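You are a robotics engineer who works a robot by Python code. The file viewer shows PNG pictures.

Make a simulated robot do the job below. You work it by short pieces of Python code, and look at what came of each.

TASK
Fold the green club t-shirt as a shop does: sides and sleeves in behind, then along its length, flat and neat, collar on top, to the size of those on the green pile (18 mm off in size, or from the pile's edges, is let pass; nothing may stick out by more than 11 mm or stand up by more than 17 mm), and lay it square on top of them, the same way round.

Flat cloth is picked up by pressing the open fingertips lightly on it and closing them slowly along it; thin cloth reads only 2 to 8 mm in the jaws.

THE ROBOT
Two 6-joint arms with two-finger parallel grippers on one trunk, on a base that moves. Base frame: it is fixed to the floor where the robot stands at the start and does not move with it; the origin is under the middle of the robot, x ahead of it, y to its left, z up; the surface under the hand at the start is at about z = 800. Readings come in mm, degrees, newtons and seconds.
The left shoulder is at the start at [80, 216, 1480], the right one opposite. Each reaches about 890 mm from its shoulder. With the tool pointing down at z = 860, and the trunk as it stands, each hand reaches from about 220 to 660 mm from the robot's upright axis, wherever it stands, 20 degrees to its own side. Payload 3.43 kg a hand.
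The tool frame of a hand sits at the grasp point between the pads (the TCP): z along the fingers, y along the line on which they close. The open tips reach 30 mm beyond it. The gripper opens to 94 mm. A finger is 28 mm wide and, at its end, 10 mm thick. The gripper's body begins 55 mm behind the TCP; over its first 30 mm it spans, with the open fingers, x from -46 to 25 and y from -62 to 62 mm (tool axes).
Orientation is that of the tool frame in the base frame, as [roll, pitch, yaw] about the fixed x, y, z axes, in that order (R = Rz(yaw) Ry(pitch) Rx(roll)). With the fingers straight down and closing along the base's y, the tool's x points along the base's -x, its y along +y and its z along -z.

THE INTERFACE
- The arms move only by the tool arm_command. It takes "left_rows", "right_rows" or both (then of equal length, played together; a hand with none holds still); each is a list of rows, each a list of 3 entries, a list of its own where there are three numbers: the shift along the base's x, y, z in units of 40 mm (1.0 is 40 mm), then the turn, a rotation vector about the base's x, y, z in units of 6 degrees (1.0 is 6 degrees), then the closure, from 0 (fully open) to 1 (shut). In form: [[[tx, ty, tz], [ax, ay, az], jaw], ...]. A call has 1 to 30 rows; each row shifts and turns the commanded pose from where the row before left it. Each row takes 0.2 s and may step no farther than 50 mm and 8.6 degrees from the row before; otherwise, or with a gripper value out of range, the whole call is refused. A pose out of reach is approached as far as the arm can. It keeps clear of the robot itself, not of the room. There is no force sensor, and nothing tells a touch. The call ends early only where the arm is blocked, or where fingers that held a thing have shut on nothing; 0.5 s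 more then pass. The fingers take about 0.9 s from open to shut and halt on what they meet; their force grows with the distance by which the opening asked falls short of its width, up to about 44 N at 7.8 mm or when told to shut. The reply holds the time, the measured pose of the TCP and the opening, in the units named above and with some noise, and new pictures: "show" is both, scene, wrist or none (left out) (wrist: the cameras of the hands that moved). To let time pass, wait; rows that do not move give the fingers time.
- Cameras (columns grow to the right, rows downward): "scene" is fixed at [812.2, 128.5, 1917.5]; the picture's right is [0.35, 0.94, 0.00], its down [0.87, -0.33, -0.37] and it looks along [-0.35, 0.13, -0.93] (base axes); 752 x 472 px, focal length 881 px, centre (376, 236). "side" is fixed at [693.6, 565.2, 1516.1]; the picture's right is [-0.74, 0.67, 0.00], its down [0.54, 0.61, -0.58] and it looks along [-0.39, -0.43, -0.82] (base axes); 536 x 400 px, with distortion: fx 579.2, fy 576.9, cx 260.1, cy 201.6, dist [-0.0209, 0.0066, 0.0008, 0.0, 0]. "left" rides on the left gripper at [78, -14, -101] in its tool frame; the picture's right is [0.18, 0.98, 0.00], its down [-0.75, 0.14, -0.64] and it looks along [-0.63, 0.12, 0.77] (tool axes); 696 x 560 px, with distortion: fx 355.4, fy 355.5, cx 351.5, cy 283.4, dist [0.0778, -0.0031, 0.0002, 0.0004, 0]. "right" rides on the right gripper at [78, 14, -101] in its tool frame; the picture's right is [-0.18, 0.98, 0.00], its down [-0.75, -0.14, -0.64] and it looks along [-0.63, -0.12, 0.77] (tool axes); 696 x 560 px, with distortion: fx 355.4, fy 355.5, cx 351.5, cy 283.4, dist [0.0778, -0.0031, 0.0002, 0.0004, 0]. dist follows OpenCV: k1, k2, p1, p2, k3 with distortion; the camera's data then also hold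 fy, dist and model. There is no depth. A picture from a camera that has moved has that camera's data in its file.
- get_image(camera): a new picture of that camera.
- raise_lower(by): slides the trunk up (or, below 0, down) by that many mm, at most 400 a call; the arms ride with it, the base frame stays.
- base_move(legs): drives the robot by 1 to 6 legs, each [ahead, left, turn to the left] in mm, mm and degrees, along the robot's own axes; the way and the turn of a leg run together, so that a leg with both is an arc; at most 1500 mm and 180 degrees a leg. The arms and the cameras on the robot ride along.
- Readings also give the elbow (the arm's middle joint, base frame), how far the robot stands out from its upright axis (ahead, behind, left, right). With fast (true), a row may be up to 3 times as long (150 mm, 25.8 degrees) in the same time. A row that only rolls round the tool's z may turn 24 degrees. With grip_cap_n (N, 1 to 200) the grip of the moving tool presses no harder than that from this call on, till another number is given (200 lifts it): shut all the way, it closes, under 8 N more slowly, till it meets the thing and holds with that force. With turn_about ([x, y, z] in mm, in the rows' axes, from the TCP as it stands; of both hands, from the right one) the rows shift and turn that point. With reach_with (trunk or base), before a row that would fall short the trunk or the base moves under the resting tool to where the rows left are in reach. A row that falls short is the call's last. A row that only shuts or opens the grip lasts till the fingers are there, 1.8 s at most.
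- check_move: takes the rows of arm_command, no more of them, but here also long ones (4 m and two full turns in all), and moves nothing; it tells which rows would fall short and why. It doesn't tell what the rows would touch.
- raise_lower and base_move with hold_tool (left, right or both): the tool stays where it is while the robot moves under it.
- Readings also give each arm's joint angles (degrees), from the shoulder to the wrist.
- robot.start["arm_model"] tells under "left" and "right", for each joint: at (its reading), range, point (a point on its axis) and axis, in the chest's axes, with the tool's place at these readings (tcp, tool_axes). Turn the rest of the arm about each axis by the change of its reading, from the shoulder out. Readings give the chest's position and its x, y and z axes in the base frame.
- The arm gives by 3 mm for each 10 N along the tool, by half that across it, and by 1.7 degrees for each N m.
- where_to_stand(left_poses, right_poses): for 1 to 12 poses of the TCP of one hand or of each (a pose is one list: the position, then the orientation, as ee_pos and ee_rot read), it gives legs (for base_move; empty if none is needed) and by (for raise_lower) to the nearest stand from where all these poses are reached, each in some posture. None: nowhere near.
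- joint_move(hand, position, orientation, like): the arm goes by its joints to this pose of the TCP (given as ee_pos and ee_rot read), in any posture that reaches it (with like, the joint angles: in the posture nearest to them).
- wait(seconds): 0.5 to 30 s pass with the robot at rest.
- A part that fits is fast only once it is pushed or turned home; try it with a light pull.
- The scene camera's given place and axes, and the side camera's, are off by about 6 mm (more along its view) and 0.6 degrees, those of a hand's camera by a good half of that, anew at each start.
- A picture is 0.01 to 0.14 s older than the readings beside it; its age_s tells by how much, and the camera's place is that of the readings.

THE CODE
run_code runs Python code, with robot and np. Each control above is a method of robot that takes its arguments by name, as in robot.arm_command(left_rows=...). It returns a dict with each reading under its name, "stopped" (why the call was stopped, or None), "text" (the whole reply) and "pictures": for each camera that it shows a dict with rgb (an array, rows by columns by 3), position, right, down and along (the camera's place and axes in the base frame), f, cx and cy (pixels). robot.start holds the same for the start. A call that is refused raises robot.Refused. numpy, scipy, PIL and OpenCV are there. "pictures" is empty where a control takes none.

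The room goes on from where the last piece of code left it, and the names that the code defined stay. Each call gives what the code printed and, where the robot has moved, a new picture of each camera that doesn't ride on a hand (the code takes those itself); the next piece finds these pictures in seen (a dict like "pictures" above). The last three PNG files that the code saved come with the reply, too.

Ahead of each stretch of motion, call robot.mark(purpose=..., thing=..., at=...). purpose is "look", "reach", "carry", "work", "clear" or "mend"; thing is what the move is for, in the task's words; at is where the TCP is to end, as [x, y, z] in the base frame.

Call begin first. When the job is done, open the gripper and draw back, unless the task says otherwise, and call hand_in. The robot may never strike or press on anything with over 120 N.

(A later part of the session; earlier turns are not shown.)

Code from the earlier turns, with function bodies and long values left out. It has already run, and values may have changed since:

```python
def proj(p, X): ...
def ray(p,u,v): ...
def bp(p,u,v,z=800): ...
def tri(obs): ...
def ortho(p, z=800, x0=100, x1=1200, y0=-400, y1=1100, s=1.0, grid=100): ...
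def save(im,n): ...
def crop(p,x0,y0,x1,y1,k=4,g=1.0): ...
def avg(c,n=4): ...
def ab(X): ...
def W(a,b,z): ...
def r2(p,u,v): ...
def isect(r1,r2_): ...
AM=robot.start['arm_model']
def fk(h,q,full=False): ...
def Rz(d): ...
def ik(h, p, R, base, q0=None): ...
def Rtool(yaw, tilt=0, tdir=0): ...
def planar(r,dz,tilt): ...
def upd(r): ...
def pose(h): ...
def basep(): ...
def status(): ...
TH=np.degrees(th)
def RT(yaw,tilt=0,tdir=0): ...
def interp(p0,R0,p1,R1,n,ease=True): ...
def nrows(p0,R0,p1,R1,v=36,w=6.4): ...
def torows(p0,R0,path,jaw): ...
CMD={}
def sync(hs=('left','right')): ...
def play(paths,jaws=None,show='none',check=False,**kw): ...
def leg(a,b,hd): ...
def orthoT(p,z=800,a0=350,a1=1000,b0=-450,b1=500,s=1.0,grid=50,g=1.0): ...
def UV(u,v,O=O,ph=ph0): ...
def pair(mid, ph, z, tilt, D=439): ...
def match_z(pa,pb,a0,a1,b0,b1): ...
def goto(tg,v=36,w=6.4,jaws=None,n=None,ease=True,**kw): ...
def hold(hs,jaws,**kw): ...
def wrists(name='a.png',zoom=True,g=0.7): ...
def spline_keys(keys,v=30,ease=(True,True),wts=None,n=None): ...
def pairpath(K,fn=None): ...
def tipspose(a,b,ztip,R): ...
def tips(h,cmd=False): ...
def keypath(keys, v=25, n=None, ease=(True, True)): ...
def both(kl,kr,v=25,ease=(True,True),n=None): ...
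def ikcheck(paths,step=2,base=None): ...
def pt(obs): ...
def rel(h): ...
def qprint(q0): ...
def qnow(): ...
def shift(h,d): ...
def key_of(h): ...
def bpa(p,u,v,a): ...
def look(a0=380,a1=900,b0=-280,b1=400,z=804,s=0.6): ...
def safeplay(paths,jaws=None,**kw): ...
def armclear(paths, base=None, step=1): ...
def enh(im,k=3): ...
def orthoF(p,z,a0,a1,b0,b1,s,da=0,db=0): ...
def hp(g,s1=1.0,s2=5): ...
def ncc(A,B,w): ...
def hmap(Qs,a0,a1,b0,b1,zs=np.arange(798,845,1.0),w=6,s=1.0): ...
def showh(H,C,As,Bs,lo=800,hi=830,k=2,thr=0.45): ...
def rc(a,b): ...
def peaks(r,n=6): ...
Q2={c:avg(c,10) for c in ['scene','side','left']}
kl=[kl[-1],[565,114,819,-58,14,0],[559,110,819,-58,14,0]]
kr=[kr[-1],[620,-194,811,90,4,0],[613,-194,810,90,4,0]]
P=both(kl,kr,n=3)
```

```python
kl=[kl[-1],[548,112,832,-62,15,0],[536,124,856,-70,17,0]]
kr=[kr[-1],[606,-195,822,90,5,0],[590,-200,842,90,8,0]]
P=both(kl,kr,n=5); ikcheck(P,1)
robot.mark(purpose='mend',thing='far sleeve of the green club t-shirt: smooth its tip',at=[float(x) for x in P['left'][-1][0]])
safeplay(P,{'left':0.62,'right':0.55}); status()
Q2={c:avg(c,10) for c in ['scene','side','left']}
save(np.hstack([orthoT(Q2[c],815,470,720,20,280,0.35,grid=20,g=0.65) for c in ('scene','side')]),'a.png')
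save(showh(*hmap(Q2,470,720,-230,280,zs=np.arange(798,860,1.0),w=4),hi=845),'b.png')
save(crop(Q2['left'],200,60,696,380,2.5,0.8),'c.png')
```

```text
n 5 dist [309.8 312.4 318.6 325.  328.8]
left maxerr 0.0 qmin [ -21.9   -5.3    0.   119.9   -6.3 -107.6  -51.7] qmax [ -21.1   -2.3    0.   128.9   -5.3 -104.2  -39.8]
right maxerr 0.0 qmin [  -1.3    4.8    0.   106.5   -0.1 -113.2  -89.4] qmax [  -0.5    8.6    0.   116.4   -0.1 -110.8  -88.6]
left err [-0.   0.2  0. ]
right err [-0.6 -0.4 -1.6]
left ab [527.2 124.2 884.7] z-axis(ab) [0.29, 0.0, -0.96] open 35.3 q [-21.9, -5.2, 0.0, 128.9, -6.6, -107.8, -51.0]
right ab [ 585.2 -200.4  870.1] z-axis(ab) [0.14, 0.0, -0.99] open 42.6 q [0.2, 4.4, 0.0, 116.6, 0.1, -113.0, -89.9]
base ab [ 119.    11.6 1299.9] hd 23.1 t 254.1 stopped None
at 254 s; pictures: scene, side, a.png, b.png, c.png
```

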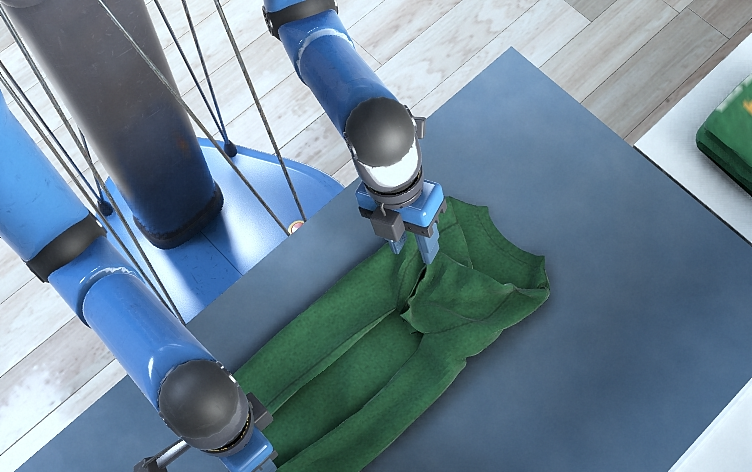

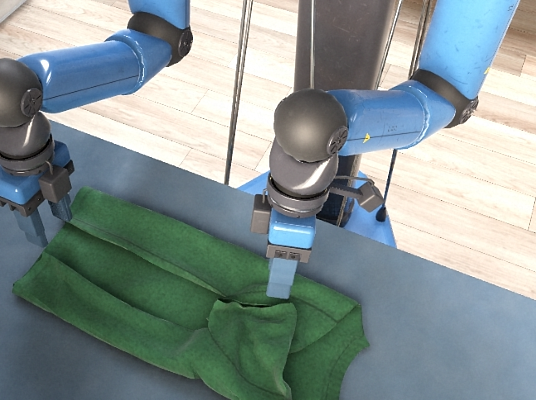

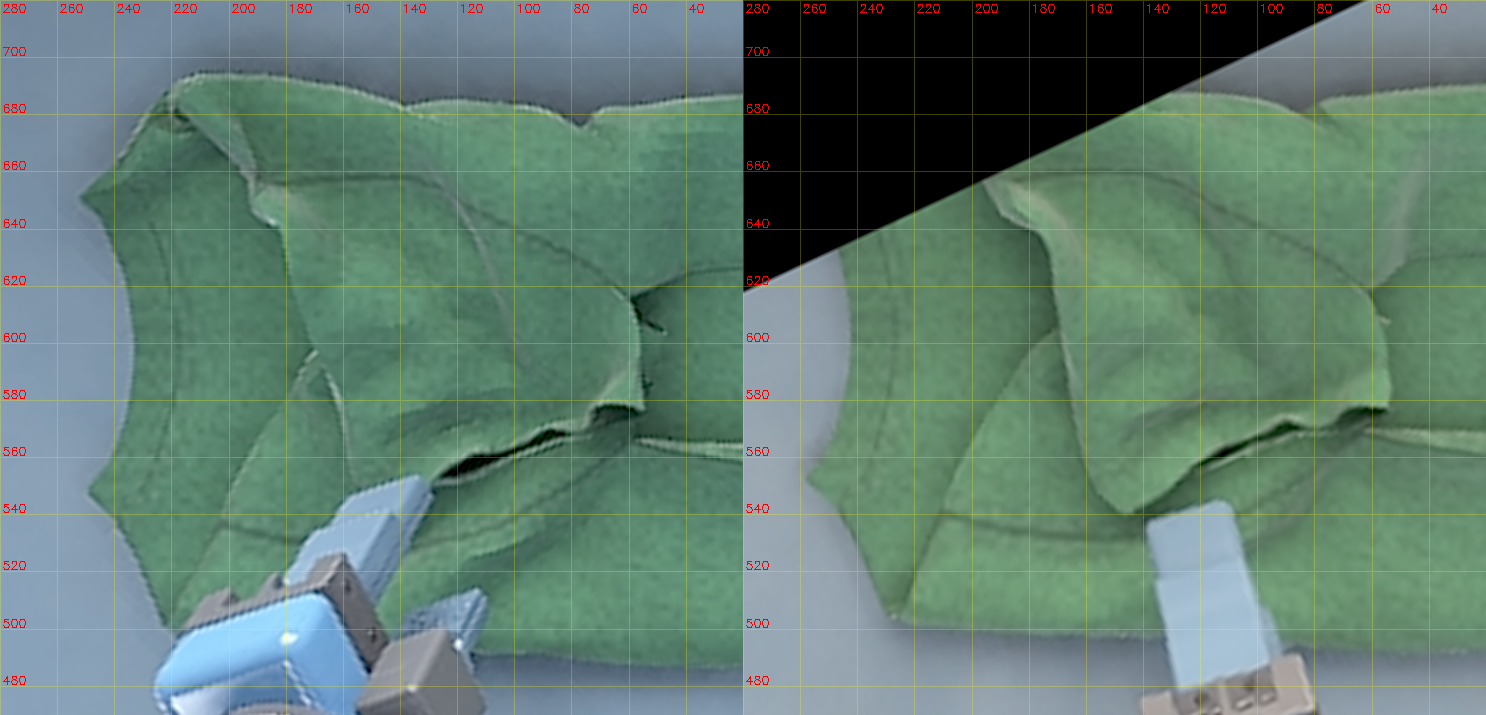

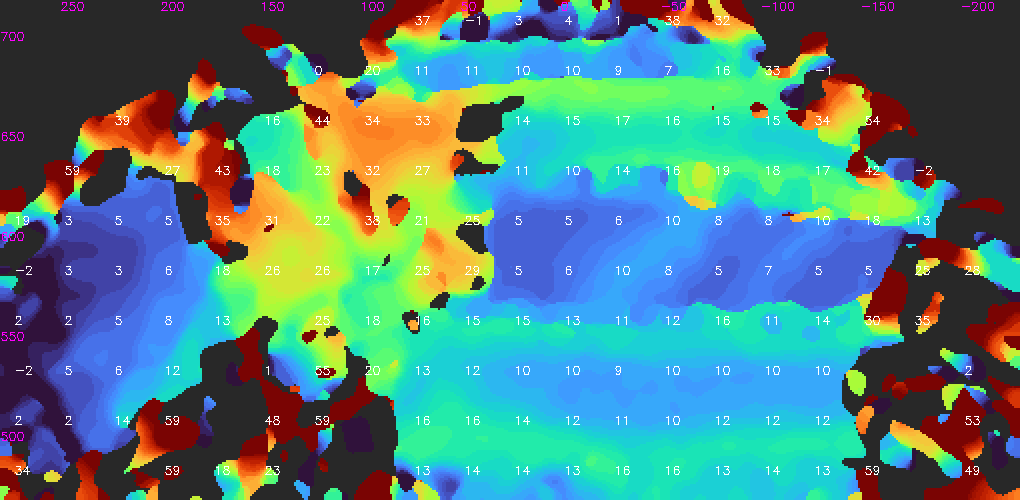

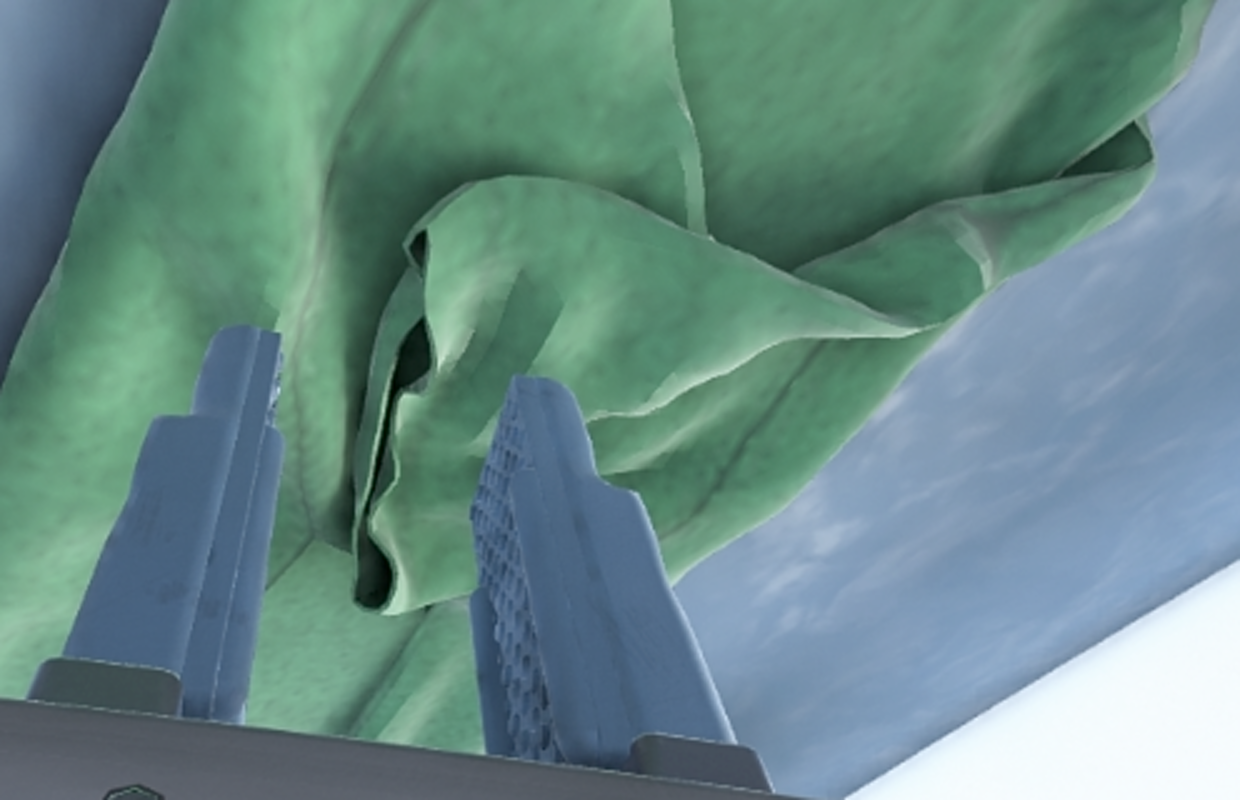

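```python
kl=[kl[-1],[562,126,852,-20,13,10],[577,126,836,18,9,20],[578,126,814.5,22,7,22]]
path=keypath(kl,v=24); ikcheck({'left':path},1); print(len(path))
safeplay({'left':path},{'left':0.55})
kl=[kl[-1],[568,126,814.5,22,7,22],[558,126,814.5,22,7,22]]
path=keypath(kl,n=5)
safeplay({'left':path},{'left':[0.5,0.44,0.4,0.37,0.37]}); status()
def look2(a0=470,a1=720,b0=-240,b1=280,z=815,s=0.4,hi=845,n=10):
    Q={c:avg(c,n if c in('scene','side') else 2) for c in ['scene','side','left','right']}
    save(np.vstack([orthoT(Q[c],z,a0,a1,b0,b1,s,grid=20,g=0.65) for c in ('scene','side')]),'a.png')
    save(showh(*hmap(Q,a0,a1,b0,b1,zs=np.arange(798,860,1.0),w=4),hi=hi),'b.png')
    save(np.hstack([crop(Q['left'],0,0,696,380,1.2,0.7),crop(Q['right'],0,0,696,380,1.2,0.7)]),'c.png')
    return Q
Q=look2()
```

```text
left maxerr 0.0 qmin [ -21.    -5.     0.   110.8   -6.8 -112.6  -49.3] qmax [ -17.7    5.1    0.   128.6   -4.7 -107.8   37.7]
15
left err [ 0.  -0.  -0.4]
left err [0.5 0.1 0.4]
left ab [555.1 124.7 844.7] z-axis(ab) [0.11, 0.05, -0.99] open 59.5 q [-19.4, 2.4, 0.0, 114.2, -5.1, -111.3, 39.7]
right ab [ 585.3 -200.3  870.1] z-axis(ab) [0.14, 0.0, -0.99] open 42.6 q [0.2, 4.5, 0.0, 116.5, 0.1, -113.0, -89.9]
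base ab [ 119.    11.6 1299.9] hd 23.1 t 258.6 stopped None
at 259 s; pictures: scene, side, a.png, b.png, c.png
```

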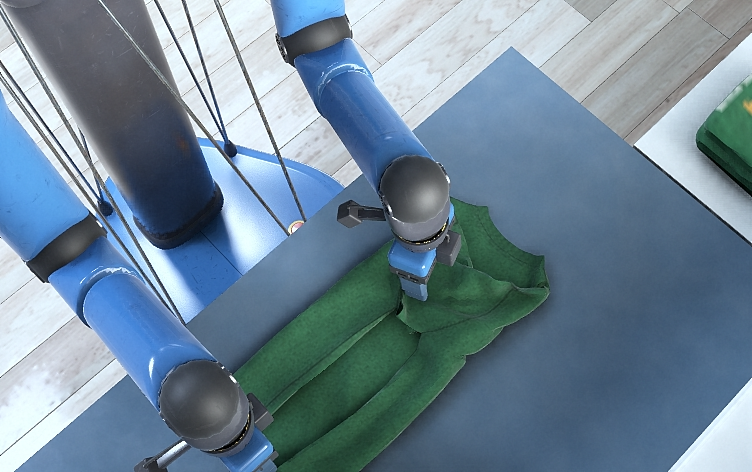

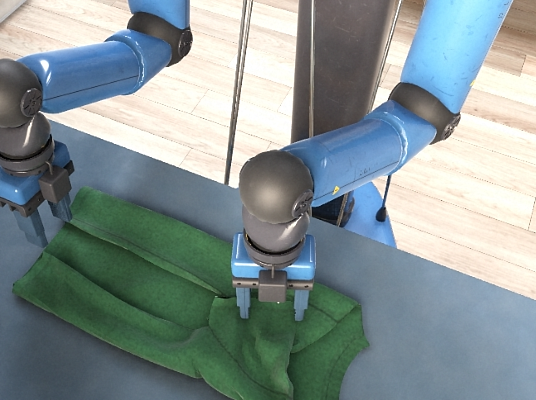

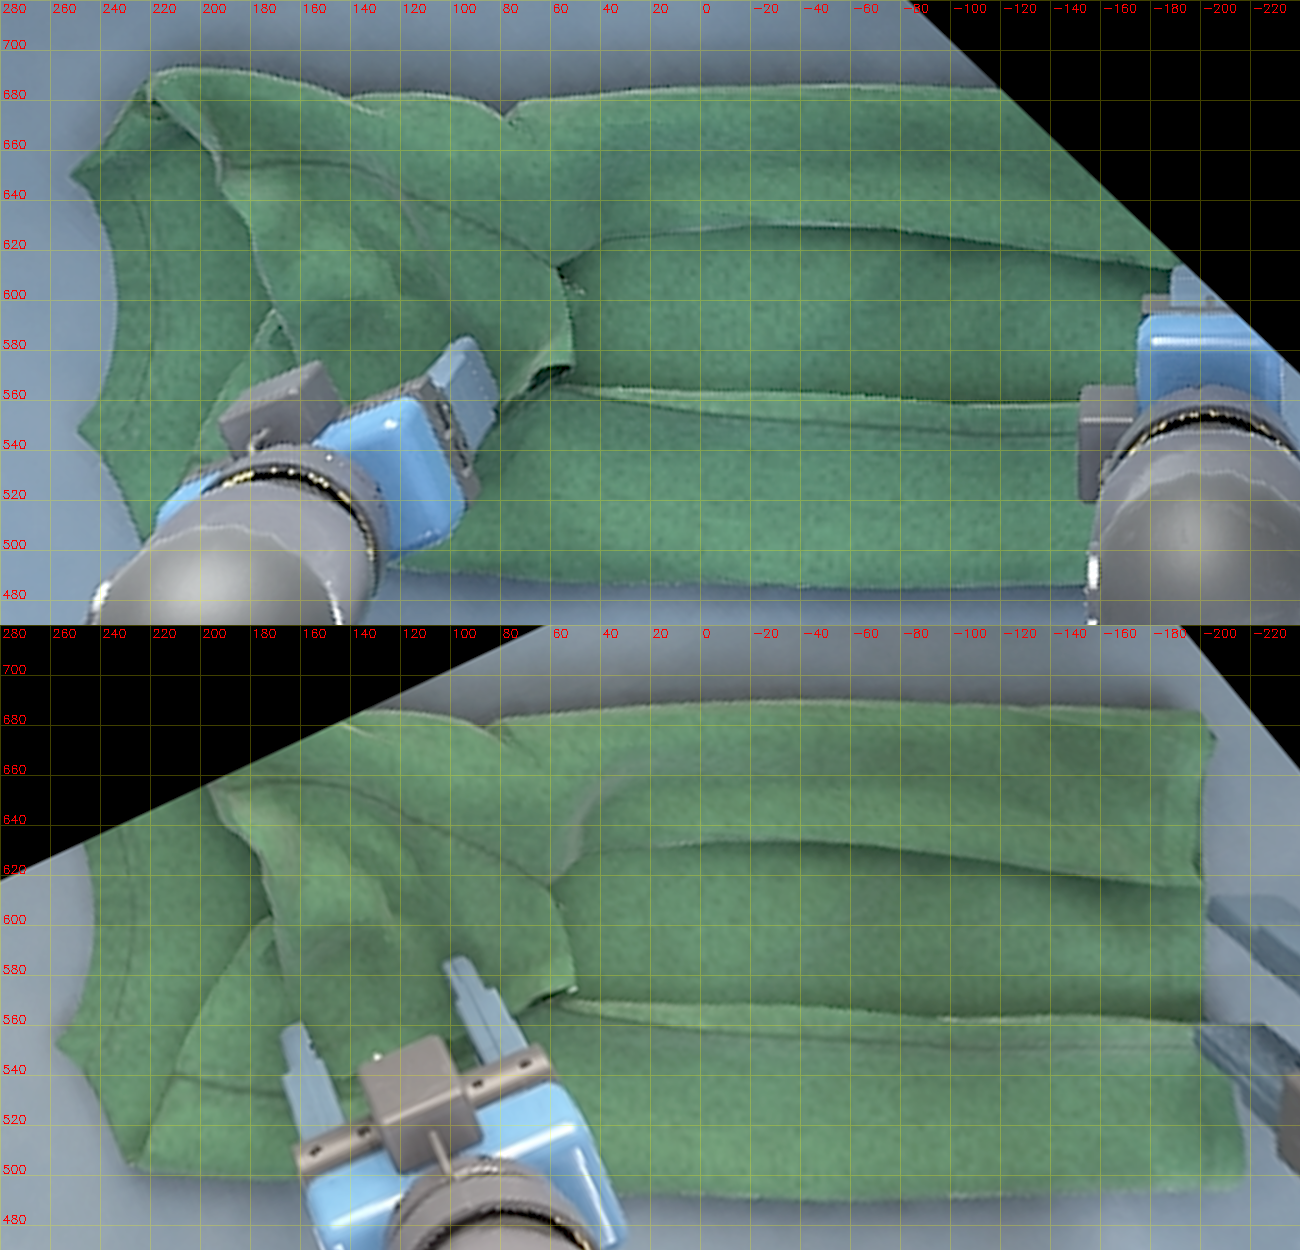

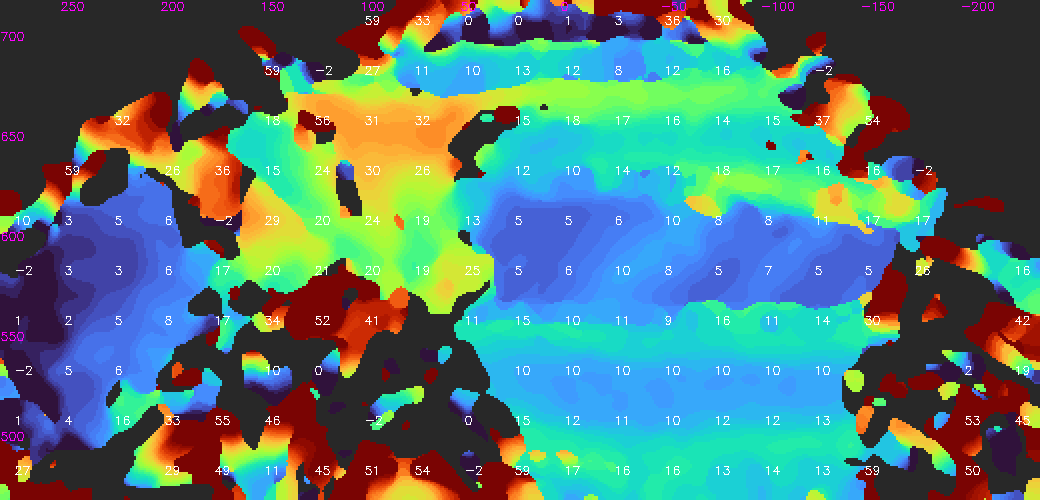

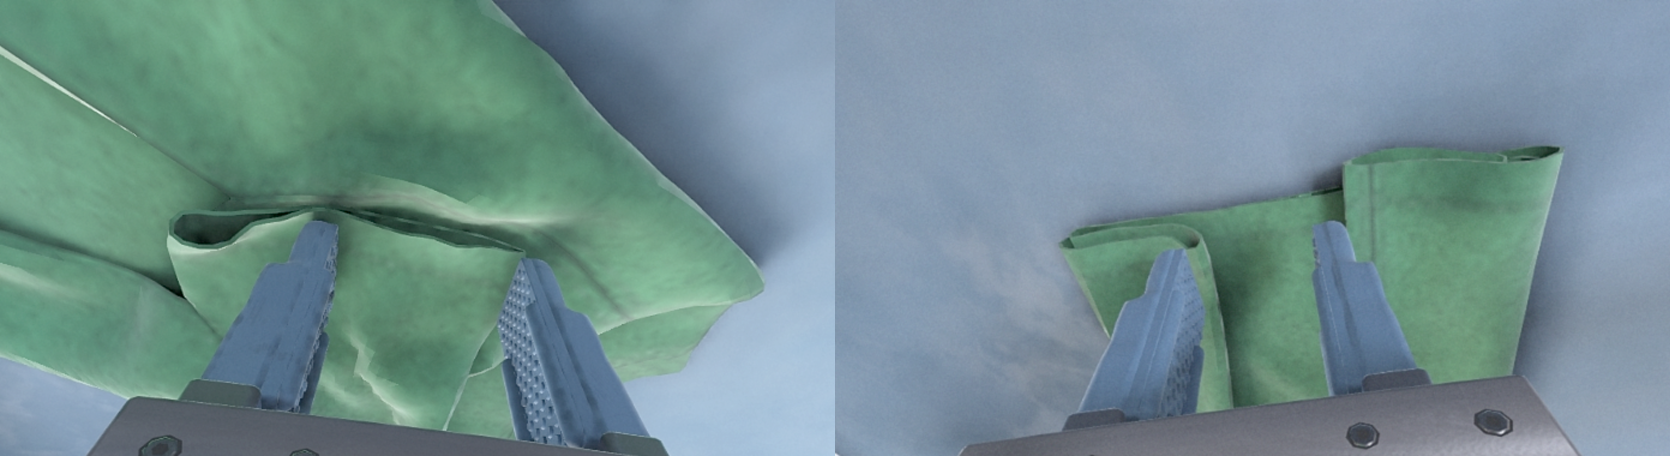

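```python
kl=[kl[-1],[562,126,836,20,8,20],[615,122,852,14,8,12],[652,119,838,10,5,10],[655,118,812,10,3,10]]
path=keypath(kl,v=22); ikcheck({'left':path},1); print(len(path))
safeplay({'left':path},{'left':0.47})
kl=[kl[-1],[651,132,812,10,3,10],[646,146,812,10,3,10]]
path=keypath(kl,n=6)
safeplay({'left':path},{'left':[0.38,0.29,0.2,0.12,0.06,0.06]}); status()
Q=look2()
```

```text
left maxerr 0.0 qmin [ -18.9    2.5    0.    92.7   -5.5 -114.8   23.6] qmax [ -14.2   18.2    0.   116.8   -1.3 -108.2   37.9]
9
left err [0.2 0.  0.3]
left err [-0.3 -0.1  0. ]
left ab [644.2 145.7 842. ] z-axis(ab) [0.05, 0.01, -1.0] open 88.7 q [-11.5, 15.9, 0.0, 96.3, -1.2, -109.3, 21.1]
right ab [ 585.3 -200.3  870.1] z-axis(ab) [0.14, 0.0, -0.99] open 42.6 q [0.2, 4.5, 0.0, 116.5, 0.1, -113.0, -89.9]
base ab [ 119.    11.6 1299.9] hd 23.1 t 262.4 stopped None
at 262 s; pictures: scene, side, a.png, b.png, c.png
```

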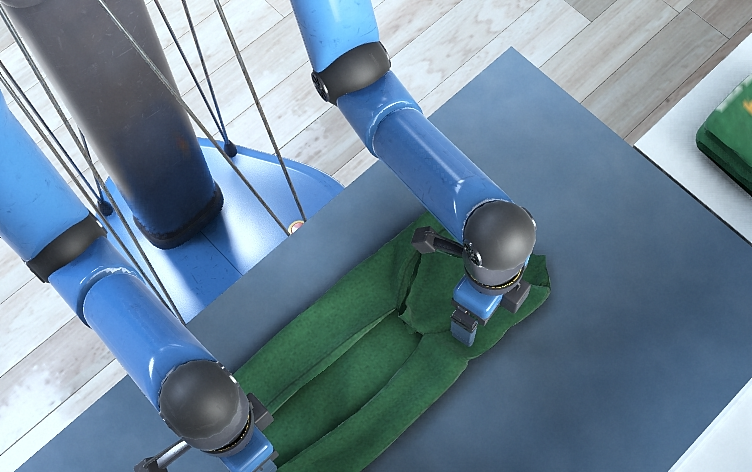

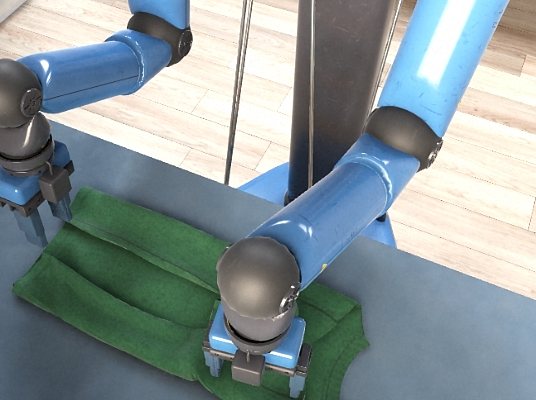

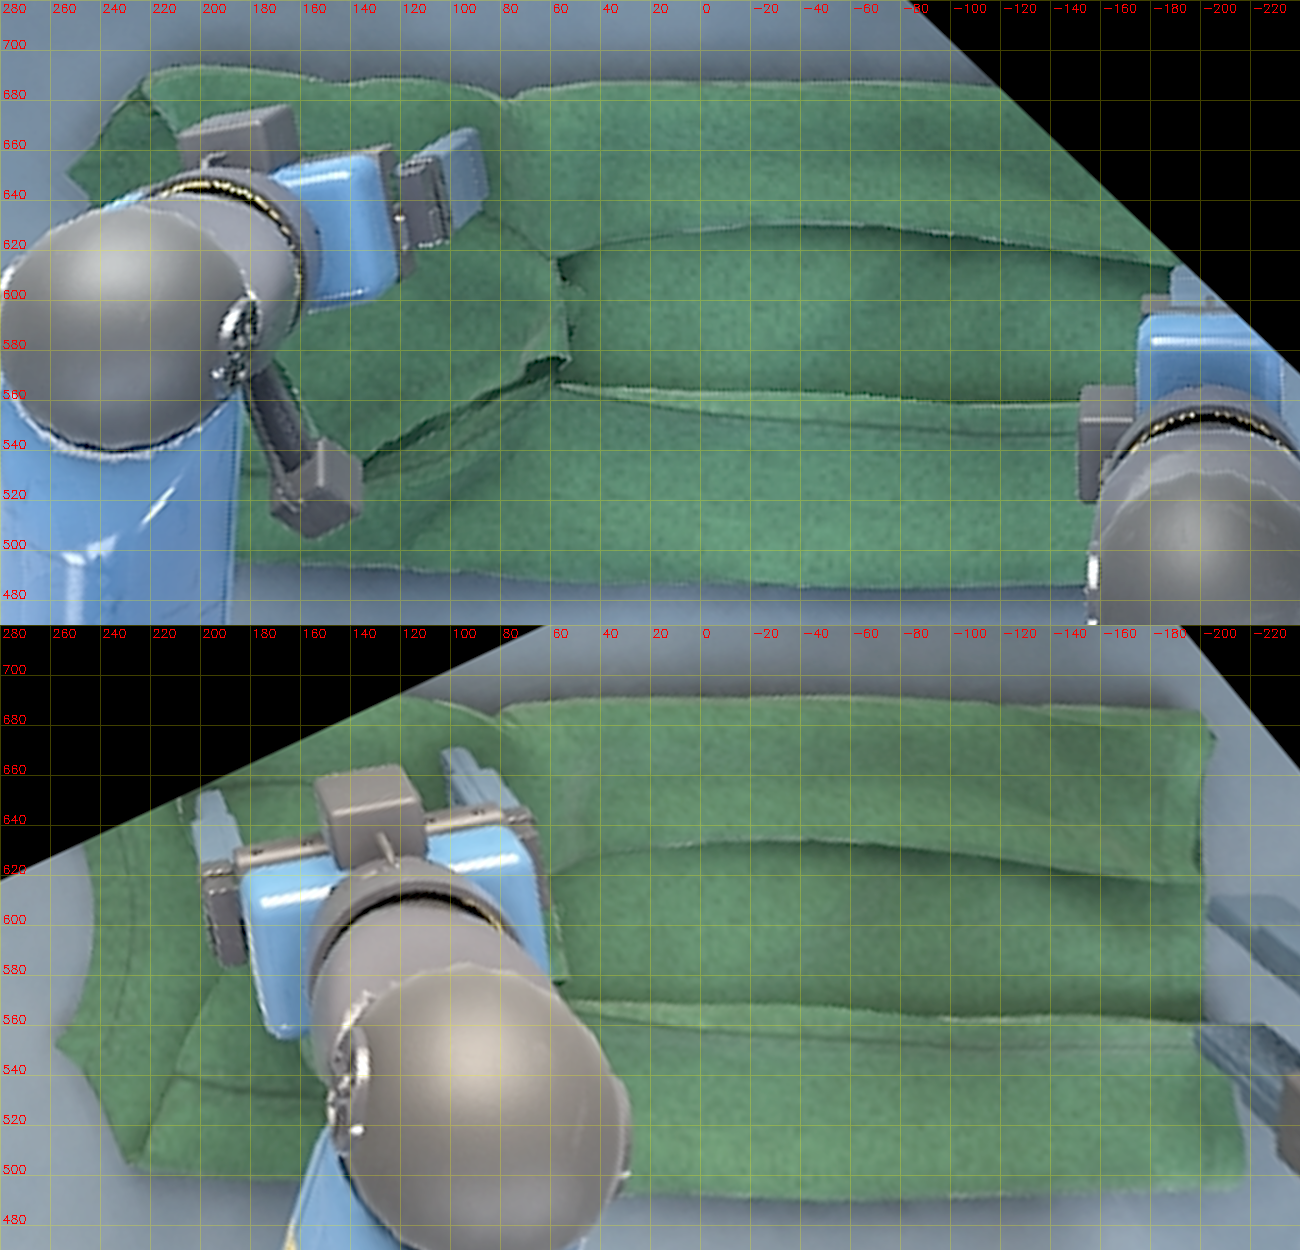

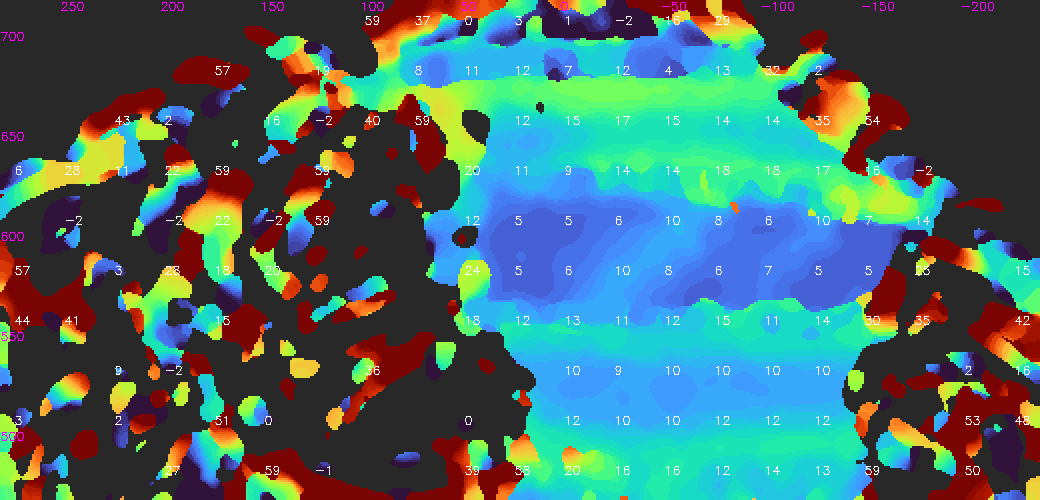

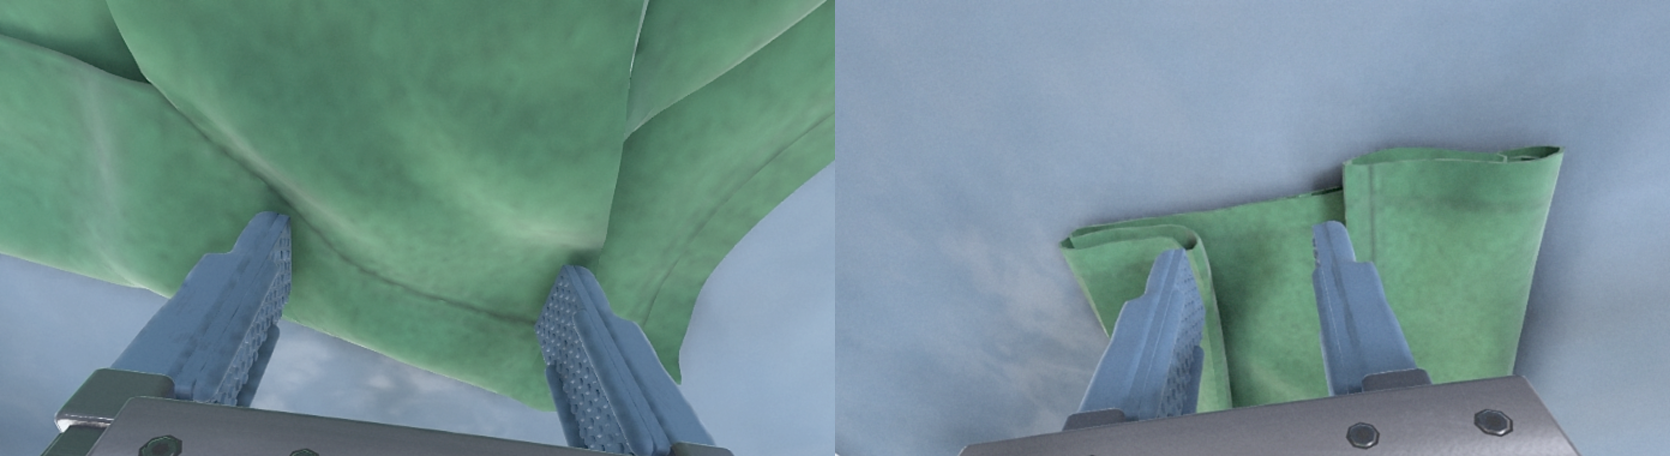

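```python
print({h:[j['range'] for j in robot.start['arm_model'][h]['joints']] if 'joints' in robot.start['arm_model'][h] else robot.start['arm_model'][h].keys() for h in ('left','right')})
def mkbase(a,b,hd,zc): X=W(a,b,0); return (X[0],X[1],hd+TH,zc)
def evalpair(L,R_,base,ql=None,qr=None):
    ql=ql if ql is not None else [-30,25,0,80,0,-100,-100]; qr=qr if qr is not None else [10,0,0,110,0,-105,0]
    segs={};out={}
    for h,(p,R),q in(('left',L,ql),('right',R_,qr)):
        q,e,pts=ik(h,p,R,base,q); t=np.linspace(0,1,14)[:,None]
        cam=p+R@np.array([95,0,-101.])
        segs[h]=np.vstack([pts[1]+(pts[3]-pts[1])*t,pts[3]+(pts[5]-pts[3])*t,pts[5]+(p-55*R[:,2]-pts[5])*t,cam[None]]); out[h]=(q,e)
    d=np.min(np.linalg.norm(segs['left'][:,None]-segs['right'][None],axis=2))
    return d,out
for hd,ba in((0,119),(-10,90),(-20,64),(-30,45)):
  for db in(0,50,100,150,200,250,300,350):
    base=mkbase(ba,-190+db,hd,1310)
    d,o=evalpair(tipspose(663,-190,801,RT(-180,3,90)),tipspose(517,-190,801,RT(0,3,90)),base)
    print(hd,db,'clear',round(d),'L',np.round(o['left'][0]),round(o['left'][1]),'R',np.round(o['right'][0]),round(o['right'][1]))
```

```text
{'left': dict_keys(['at', 'range', 'point', 'axis', 'slides', 'tcp', 'tool_axes']), 'right': dict_keys(['at', 'range', 'point', 'axis', 'slides', 'tcp', 'tool_axes'])}
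0 0 clear 64 L [ -26.   27.    0.   75.   -3. -103. -154.] 0 R [ -33.    5.    0.  107.    3. -110.   34.] 0
0 50 clear 75 L [ -31.   32.    0.   68.   -3. -101. -150.] 0 R [ -26.    1.    0.  111.    3. -111.   27.] 0
0 100 clear 84 L [ -35.   37.    0.   58.   -2.  -97. -145.] 0 R [ -18.   -2.    0.  114.    3. -112.   19.] 0
0 150 clear 94 L [ -39.   45.    0.   44.   -2.  -91. -141.] 0 R [ -10.   -3.    0.  116.    3. -112.   11.] 0
0 200 clear 108 L [ -43.   61.    0.   12.   -2.  -74. -137.] 3 R [  -1.   -4.    0.  117.    3. -113.    2.] 0
0 250 clear 110 L [ -46.   61.    0.   12.   -2.  -71. -134.] 27 R [   8.   -4.    0.  116.    3. -113.   -7.] 0
0 300 clear 112 L [ -49.   62.    0.   12.   -2.  -67. -131.] 52 R [  17.   -2.    0.  115.    3. -114.  -16.] 0
0 350 clear 115 L [ -51.   62.    0.   12.   -2.  -62. -128.] 78 R [  25.    1.    0.  112.    3. -114.  -24.] 0
-10 0 clear 61 L [ -15.   25.    0.   79.   -3. -105. -156.] 0 R [ -39.   15.    0.   94.    3. -107.   30.] 0
-10 50 clear 72 L [ -20.   29.    0.   72.   -3. -103. -151.] 0 R [ -33.   11.    0.   98.    3. -109.   24.] 0
-10 100 clear 82 L [ -24.   34.    0.   64.   -2.  -99. -146.] 0 R [ -26.    9.    0.  102.    3. -110.   18.] 0
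-10 150 clear 91 L [ -28.   40.    0.   52.   -2.  -94. -142.] 0 R [ -19.    7.    0.  104.    3. -111.   11.] 0
-10 200 clear 101 L [ -32.   50.    0.   33.   -2.  -86. -138.] 0 R [ -12.    6.    0.  105.    3. -111.    3.] 0
-10 250 clear 110 L [ -35.   61.    0.   12.   -2.  -73. -134.] 15 R [  -5.    7.    0.  105.    3. -112.   -4.] 0
-10 300 clear 113 L [ -38.   61.    0.   12.   -2.  -69. -131.] 40 R [   3.    8.    0.  103.    3. -112.  -11.] 0
-10 350 clear 114 L [ -41.   62.    0.   12.   -2.  -64. -129.] 66 R [   9.   10.    0.  101.    3. -111.  -18.] 0
-20 0 clear 56 L [  -3.   22.    0.   83.   -3. -106. -158.] 0 R [ -46.   25.    0.   79.    3. -102.   26.] 0
-20 50 clear 68 L [  -8.   26.    0.   77.   -3. -104. -153.] 0 R [ -40.   21.    0.   84.    3. -105.   21.] 0
-20 100 clear 78 L [ -13.   30.    0.   70.   -3. -102. -148.] 0 R [ -35.   19.    0.   88.    3. -106.   15.] 0
-20 150 clear 88 L [ -17.   36.    0.   60.   -2.  -98. -143.] 0 R [ -29.   17.    0.   90.    3. -107.    9.] 0
-20 200 clear 97 L [ -21.   44.    0.   46.   -2.  -92. -139.] 0 R [ -22.   17.    0.   91.    3. -108.    3.] 0
-20 250 clear 110 L [ -24.   61.    0.   12.   -2.  -75. -135.] 1 R [ -16.   17.    0.   91.    3. -108.   -3.] 0
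-20 300 clear 112 L [ -27.   61.    0.   12.   -2.  -71. -132.] 25 R [ -10.   18.    0.   90.    3. -108.   -9.] 0
-20 350 clear 115 L [ -30.   62.    0.   12.   -2.  -67. -130.] 51 R [  -4.   19.    0.   87.    3. -107.  -15.] 0
-30 0 clear 49 L [  10.   19.    0.   87.   -3. -108. -161.] 0 R [-53.  34.   0.  63.   3. -96.  23.] 0
-30 50 clear 62 L [   5.   22.    0.   83.   -3. -106. -155.] 0 R [-48.  31.   0.  69.   3. -99.  18.] 0
-30 100 clear 73 L [  -0.   26.    0.   76.   -3. -104. -150.] 0 R [ -43.   28.    0.   73.    3. -101.   13.] 0
-30 150 clear 83 L [  -5.   31.    0.   68.   -2. -101. -145.] 0 R [ -37.   27.    0.   76.    3. -102.    8.] 0
-30 200 clear 93 L [  -9.   37.    0.   58.   -2.  -97. -141.] 0 R [ -32.   26.    0.   77.    3. -103.    2.] 0
-30 250 clear 101 L [ -13.   46.    0.   42.   -2.  -90. -137.] 0 R [ -26.   26.    0.   76.    3. -103.   -3.] 0
-30 300 clear 113 L [ -16.   61.    0.   12.   -2.  -74. -133.] 7 R [ -20.   27.    0.   75.    3. -103.   -9.] 0
-30 350 clear 114 L [ -19.   61.    0.   12.   -2.  -70. -130.] 32 R [ -15.   29.    0.   72.    3. -102.  -14.] 0
at 262 s; pictures: none, as the robot has not moved
```

```python
def RL(yaw,fa,fb):
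    # lean given as components toward +a and +b (degrees)
    return RT(yaw,np.hypot(fa,fb),np.degrees(np.arctan2(fb,fa)))
for zc in (1300,1360):
  for hd,ba in((0,119),(-15,80)):
    for db in(120,160,200):
      for (af,an,pn,pf) in((668,507,0,0),(668,507,12,0),(668,507,20,0),(664,511,14,0)):
        base=mkbase(ba,-190+db,hd,zc)
        d,o=evalpair(tipspose(af,-190,801,RL(-180,pf,2)),tipspose(an,-190,801,RL(0,pn,4)),base)
        if o['left'][1]<1: print(zc,hd,db,(af,an,pn),'clear',round(d),'L',np.round(o['left'][0])[[1,3,5]],'R',np.round(o['right'][0])[[0,1,3,5]],round(o['right'][1]))
print(AM['left']['range'])
```

```text
1300 0 120 (668, 507, 0) clear 102 L [ 40.  54. -96.] R [ -14.   -4.  118. -114.] 0
1300 0 120 (668, 507, 12) clear 131 L [ 40.  54. -96.] R [ -17.  -11.  125. -101.] 0
1300 0 120 (668, 507, 20) clear 150 L [ 40.  54. -96.] R [-19. -17. 128. -91.] 0
1300 0 120 (664, 511, 14) clear 131 L [ 39.  56. -96.] R [-17. -12. 125. -99.] 0
1300 0 160 (668, 507, 0) clear 110 L [ 47.  42. -90.] R [  -7.   -5.  120. -114.] 0
1300 0 160 (668, 507, 12) clear 142 L [ 47.  42. -90.] R [  -9.  -13.  126. -101.] 0
1300 0 160 (668, 507, 20) clear 163 L [ 47.  42. -90.] R [-10. -18. 129. -90.] 0
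1300 0 160 (664, 511, 14) clear 142 L [ 46.  44. -91.] R [ -9. -13. 126. -98.] 0
1300 0 200 (668, 507, 0) clear 122 L [ 61.  12. -75.] R [   0.   -5.  120. -115.] 0
1300 0 200 (668, 507, 12) clear 160 L [ 61.  12. -75.] R [   0.  -13.  126. -101.] 0
1300 0 200 (668, 507, 20) clear 186 L [ 61.  12. -75.] R [  0. -19. 129. -90.] 0
1300 0 200 (664, 511, 14) clear 157 L [ 58.  20. -79.] R [  0. -14. 127. -99.] 0
1300 -15 120 (668, 507, 0) clear 98 L [  34.   65. -100.] R [ -28.   11.  100. -111.] 0
1300 -15 120 (668, 507, 12) clear 124 L [  34.   65. -100.] R [ -30.    4.  109. -100.] 0
1300 -15 120 (668, 507, 20) clear 141 L [  34.   65. -100.] R [-31.  -1. 113. -92.] 0
1300 -15 120 (664, 511, 14) clear 124 L [  34.   66. -101.] R [-30.   3. 109. -98.] 0
1300 -15 160 (668, 507, 0) clear 106 L [ 39.  56. -97.] R [ -22.   10.  102. -112.] 0
1300 -15 160 (668, 507, 12) clear 135 L [ 39.  56. -97.] R [ -23.    3.  110. -101.] 0
1300 -15 160 (668, 507, 20) clear 154 L [ 39.  56. -97.] R [-24.  -2. 114. -92.] 0
1300 -15 160 (664, 511, 14) clear 135 L [ 39.  57. -97.] R [-24.   2. 111. -98.] 0
1300 -15 200 (668, 507, 0) clear 113 L [ 46.  44. -91.] R [ -17.   10.  102. -112.] 0
1300 -15 200 (668, 507, 12) clear 146 L [ 46.  44. -91.] R [ -17.    2.  111. -101.] 0
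1300 -15 200 (668, 507, 20) clear 168 L [ 46.  44. -91.] R [-17.  -3. 115. -92.] 0
1300 -15 200 (664, 511, 14) clear 146 L [ 45.  46. -92.] R [-17.   1. 111. -99.] 0
1360 0 120 (668, 507, 0) clear 107 L [ 43.  39. -83.] R [ -14.   -6.  109. -103.] 0
1360 0 120 (668, 507, 12) clear 139 L [ 43.  39. -83.] R [-17. -13. 115. -90.] 0
1360 0 120 (668, 507, 20) clear 162 L [ 43.  39. -83.] R [-19. -18. 118. -79.] 0
1360 0 120 (664, 511, 14) clear 140 L [ 42.  41. -84.] R [-17. -14. 116. -87.] 0
1360 0 160 (664, 511, 14) clear 162 L [ 56.  12. -70.] R [ -9. -15. 117. -87.] 0
1360 -15 120 (668, 507, 0) clear 100 L [ 35.  53. -89.] R [ -28.   10.   92. -100.] 0
1360 -15 120 (668, 507, 12) clear 130 L [ 35.  53. -89.] R [-30.   2. 100. -90.] 0
1360 -15 120 (668, 507, 20) clear 151 L [ 35.  53. -89.] R [-31.  -3. 104. -81.] 0
1360 -15 120 (664, 511, 14) clear 131 L [ 34.  54. -90.] R [-30.   2. 100. -87.] 0
1360 -15 160 (668, 507, 0) clear 110 L [ 41.  41. -84.] R [ -22.    9.   93. -101.] 0
1360 -15 160 (668, 507, 12) clear 143 L [ 41.  41. -84.] R [-23.   1. 101. -90.] 0
1360 -15 160 (668, 507, 20) clear 166 L [ 41.  41. -84.] R [-24.  -4. 105. -81.] 0
1360 -15 160 (664, 511, 14) clear 143 L [ 40.  43. -85.] R [-24.   0. 102. -88.] 0
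1360 -15 200 (668, 507, 0) clear 125 L [ 56.  12. -70.] R [ -17.    8.   94. -102.] 0
1360 -15 200 (668, 507, 12) clear 163 L [ 56.  12. -70.] R [-17.   0. 102. -90.] 0
1360 -15 200 (668, 507, 20) clear 190 L [ 56.  12. -70.] R [-17.  -5. 106. -81.] 0
1360 -15 200 (664, 511, 14) clear 160 L [ 52.  21. -74.] R [-17.  -0. 103. -88.] 0
[[-107.0, 107.0], [-66.0, 124.0], [0.0, 0.0], [2.0, 147.0], [-164.0, 164.0], [-115.0, 115.0], [-172.0, 172.0]]
at 262 s; pictures: none, as the robot has not moved
```

```python
kl=[kl[-1],[645,143,840,0,5,5],[650,60,862,-48,9,0],[657,-70,860,-115,8,0],[661,-180,850,-168,4,0],[662,-200,844,-180,2,0]]
kr=[kr[-1],[580,-202,846,80,10,0],[545,-205,850,54,13,0],[520,-207,850,22,14,0],[511,-207,846,4,13,0],[510,-207,844,0,13,0]]
P=both(kl,kr,n=30); ikcheck(P,2); print(armclear(P,step=3))
rows=torows(*CMD['left'],P['left'],0.5); print(max(np.linalg.norm(r[1]) for r in rows)*6)
robot.mark(purpose='reach',thing='hem corners of the green club t-shirt',at=[float(x) for x in P['left'][-1][0]])
safeplay(P,{'left':[0.06]*4+[0.5]*26,'right':0.42}); status()
Q=look2()
```

```text
n 30 dist [351.9 351.7 351.1 347.8 340.8 331.2 320.  308.1 296.4 285.8 276.  266.3 256.6 246.9 237.3 227.9 218.6 209.6 200.8 192.4 184.3 176.5 169.5 163.5
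 158.7 155.2 153.  152.  152.  152.2]
left maxerr 0.0 qmin [ -43.3   15.9    0.    41.2   -4.7 -112.6 -136.9] qmax [-11.   51.3   0.  103.   -1.2 -91.   18.8]
right maxerr 0.0 qmin [  -0.4  -10.8    0.   117.1   -0.1 -113.   -87.6] qmax [   0.8    4.3    0.   132.7    0.2 -108.8   -0.6]
[333 349 322 288 260 232 207 184 159 143]
7.247313054517226
left err [-0.1 -0.  -0.3]
right err [-0.3 -0.8 -1.3]
left ab [ 660.8 -200.   873.7] z-axis(ab) [0.03, -0.0, -1.0] open 46.7 q [-43.5, 51.8, 0.0, 40.1, -1.0, -90.5, -136.5]
right ab [ 503.  -207.8  871.9] z-axis(ab) [0.22, 0.0, -0.97] open 54.5 q [2.0, -11.0, 0.0, 132.6, 0.6, -108.7, -1.6]
base ab [ 119.    11.6 1299.9] hd 23.1 t 268.8 stopped None
at 269 s; pictures: scene, side, a.png, b.png, c.png
```

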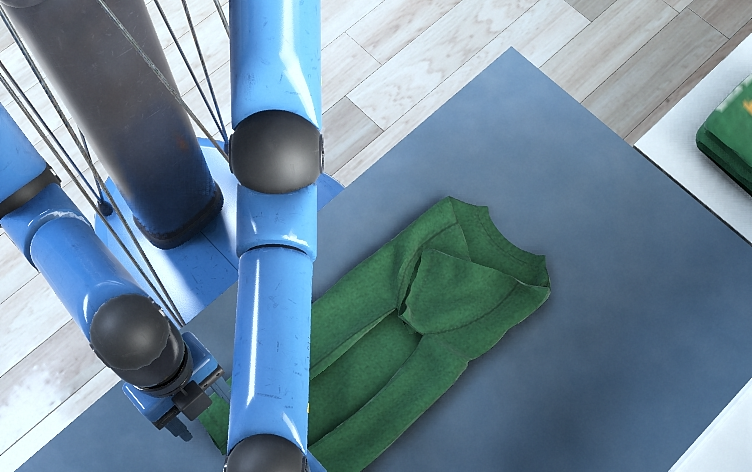

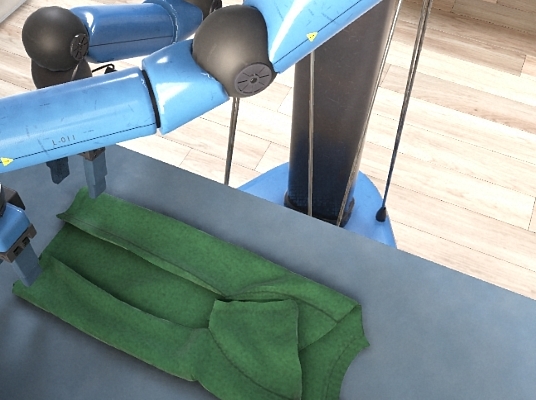

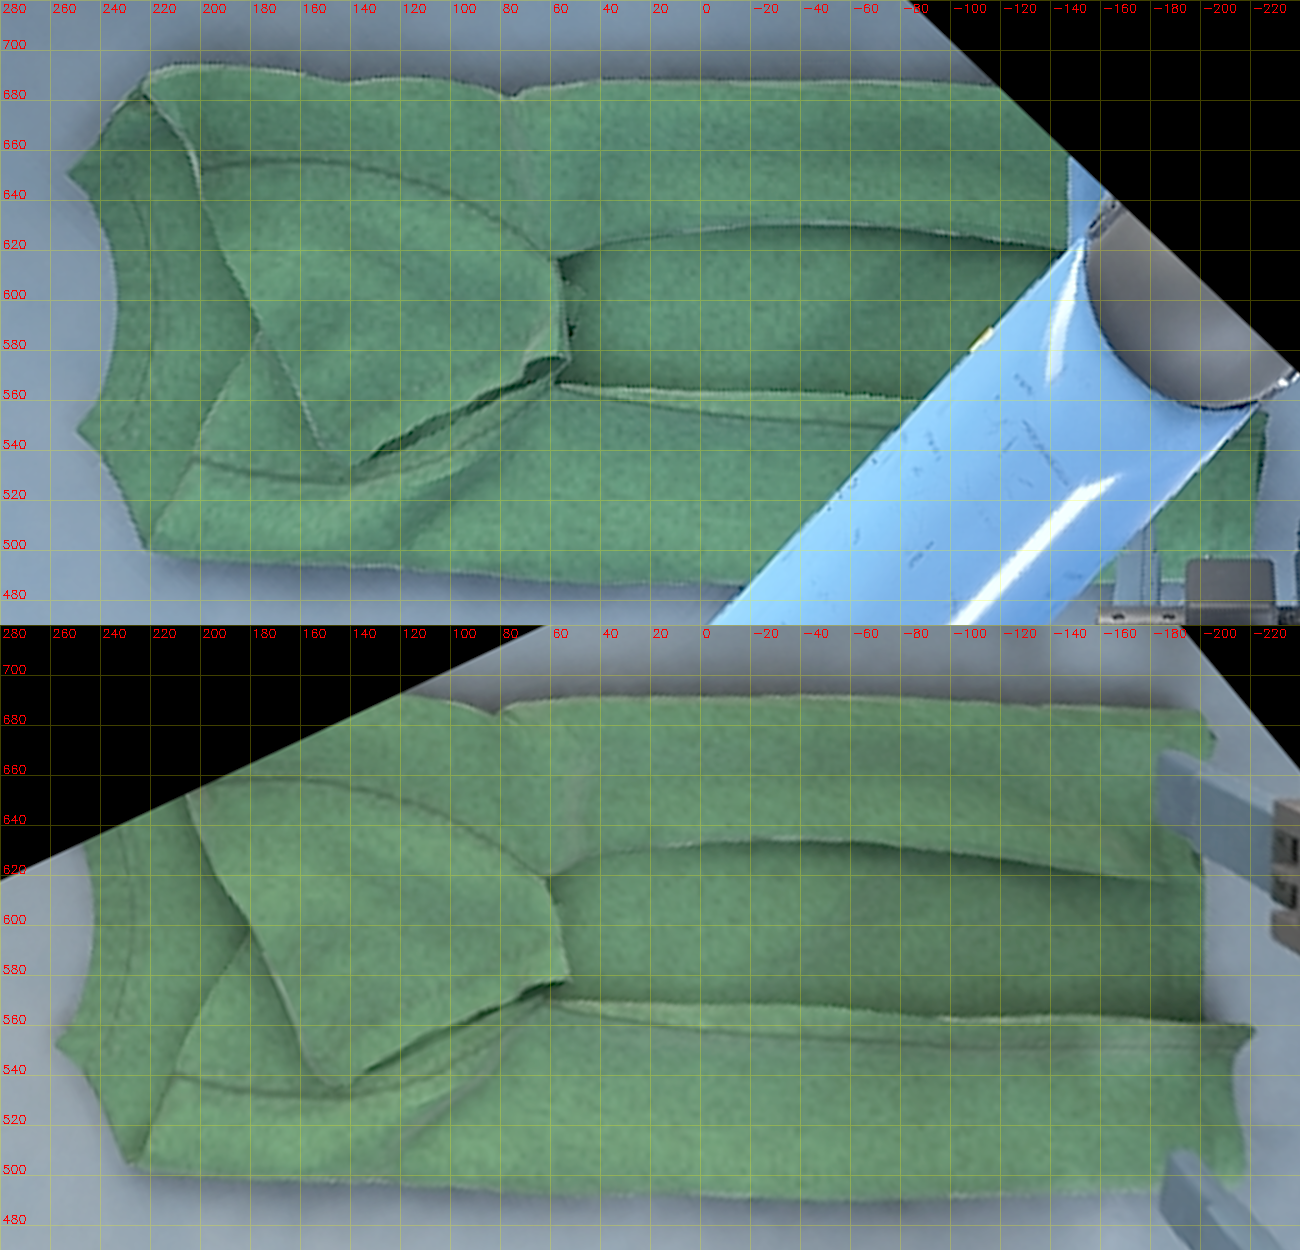

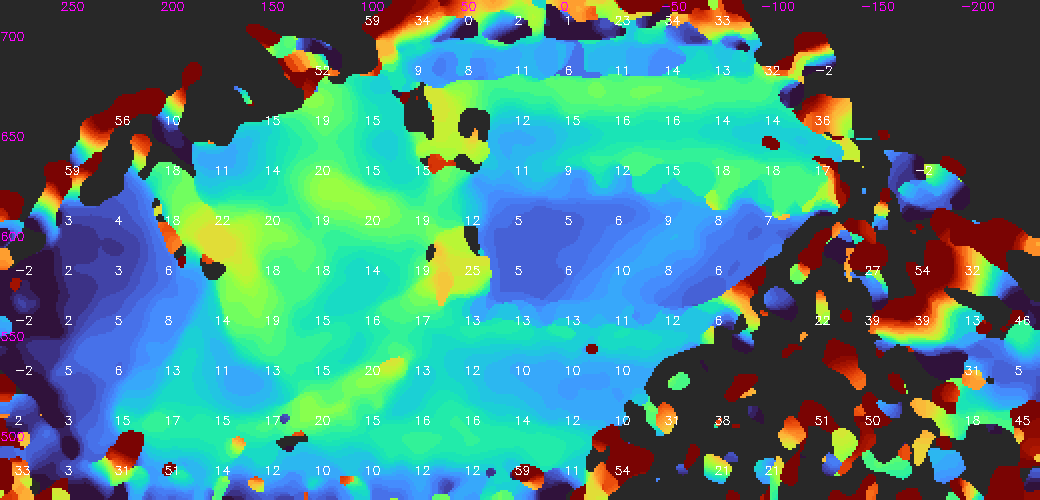

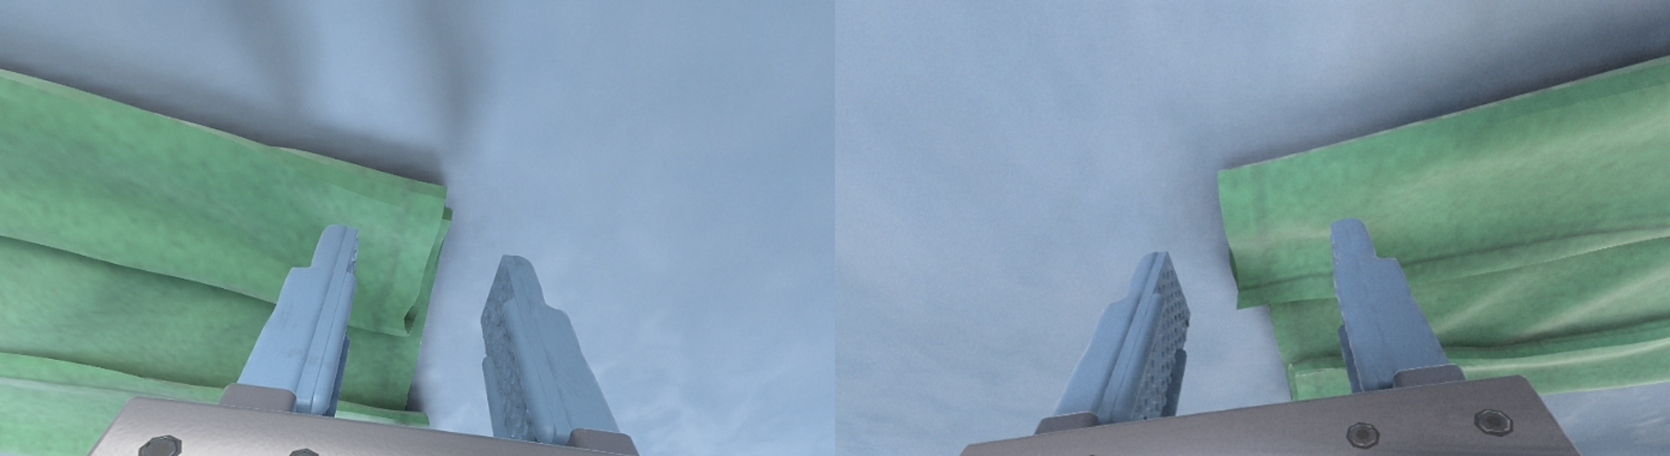

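```python
save(np.hstack([orthoT(Q['left'],810,560,720,-260,-120,0.25,grid=20,g=0.7),orthoT(Q['right'],810,460,620,-260,-120,0.25,grid=20,g=0.7)]),'a.png')
```

```text
at 269 s; pictures: a.png
```

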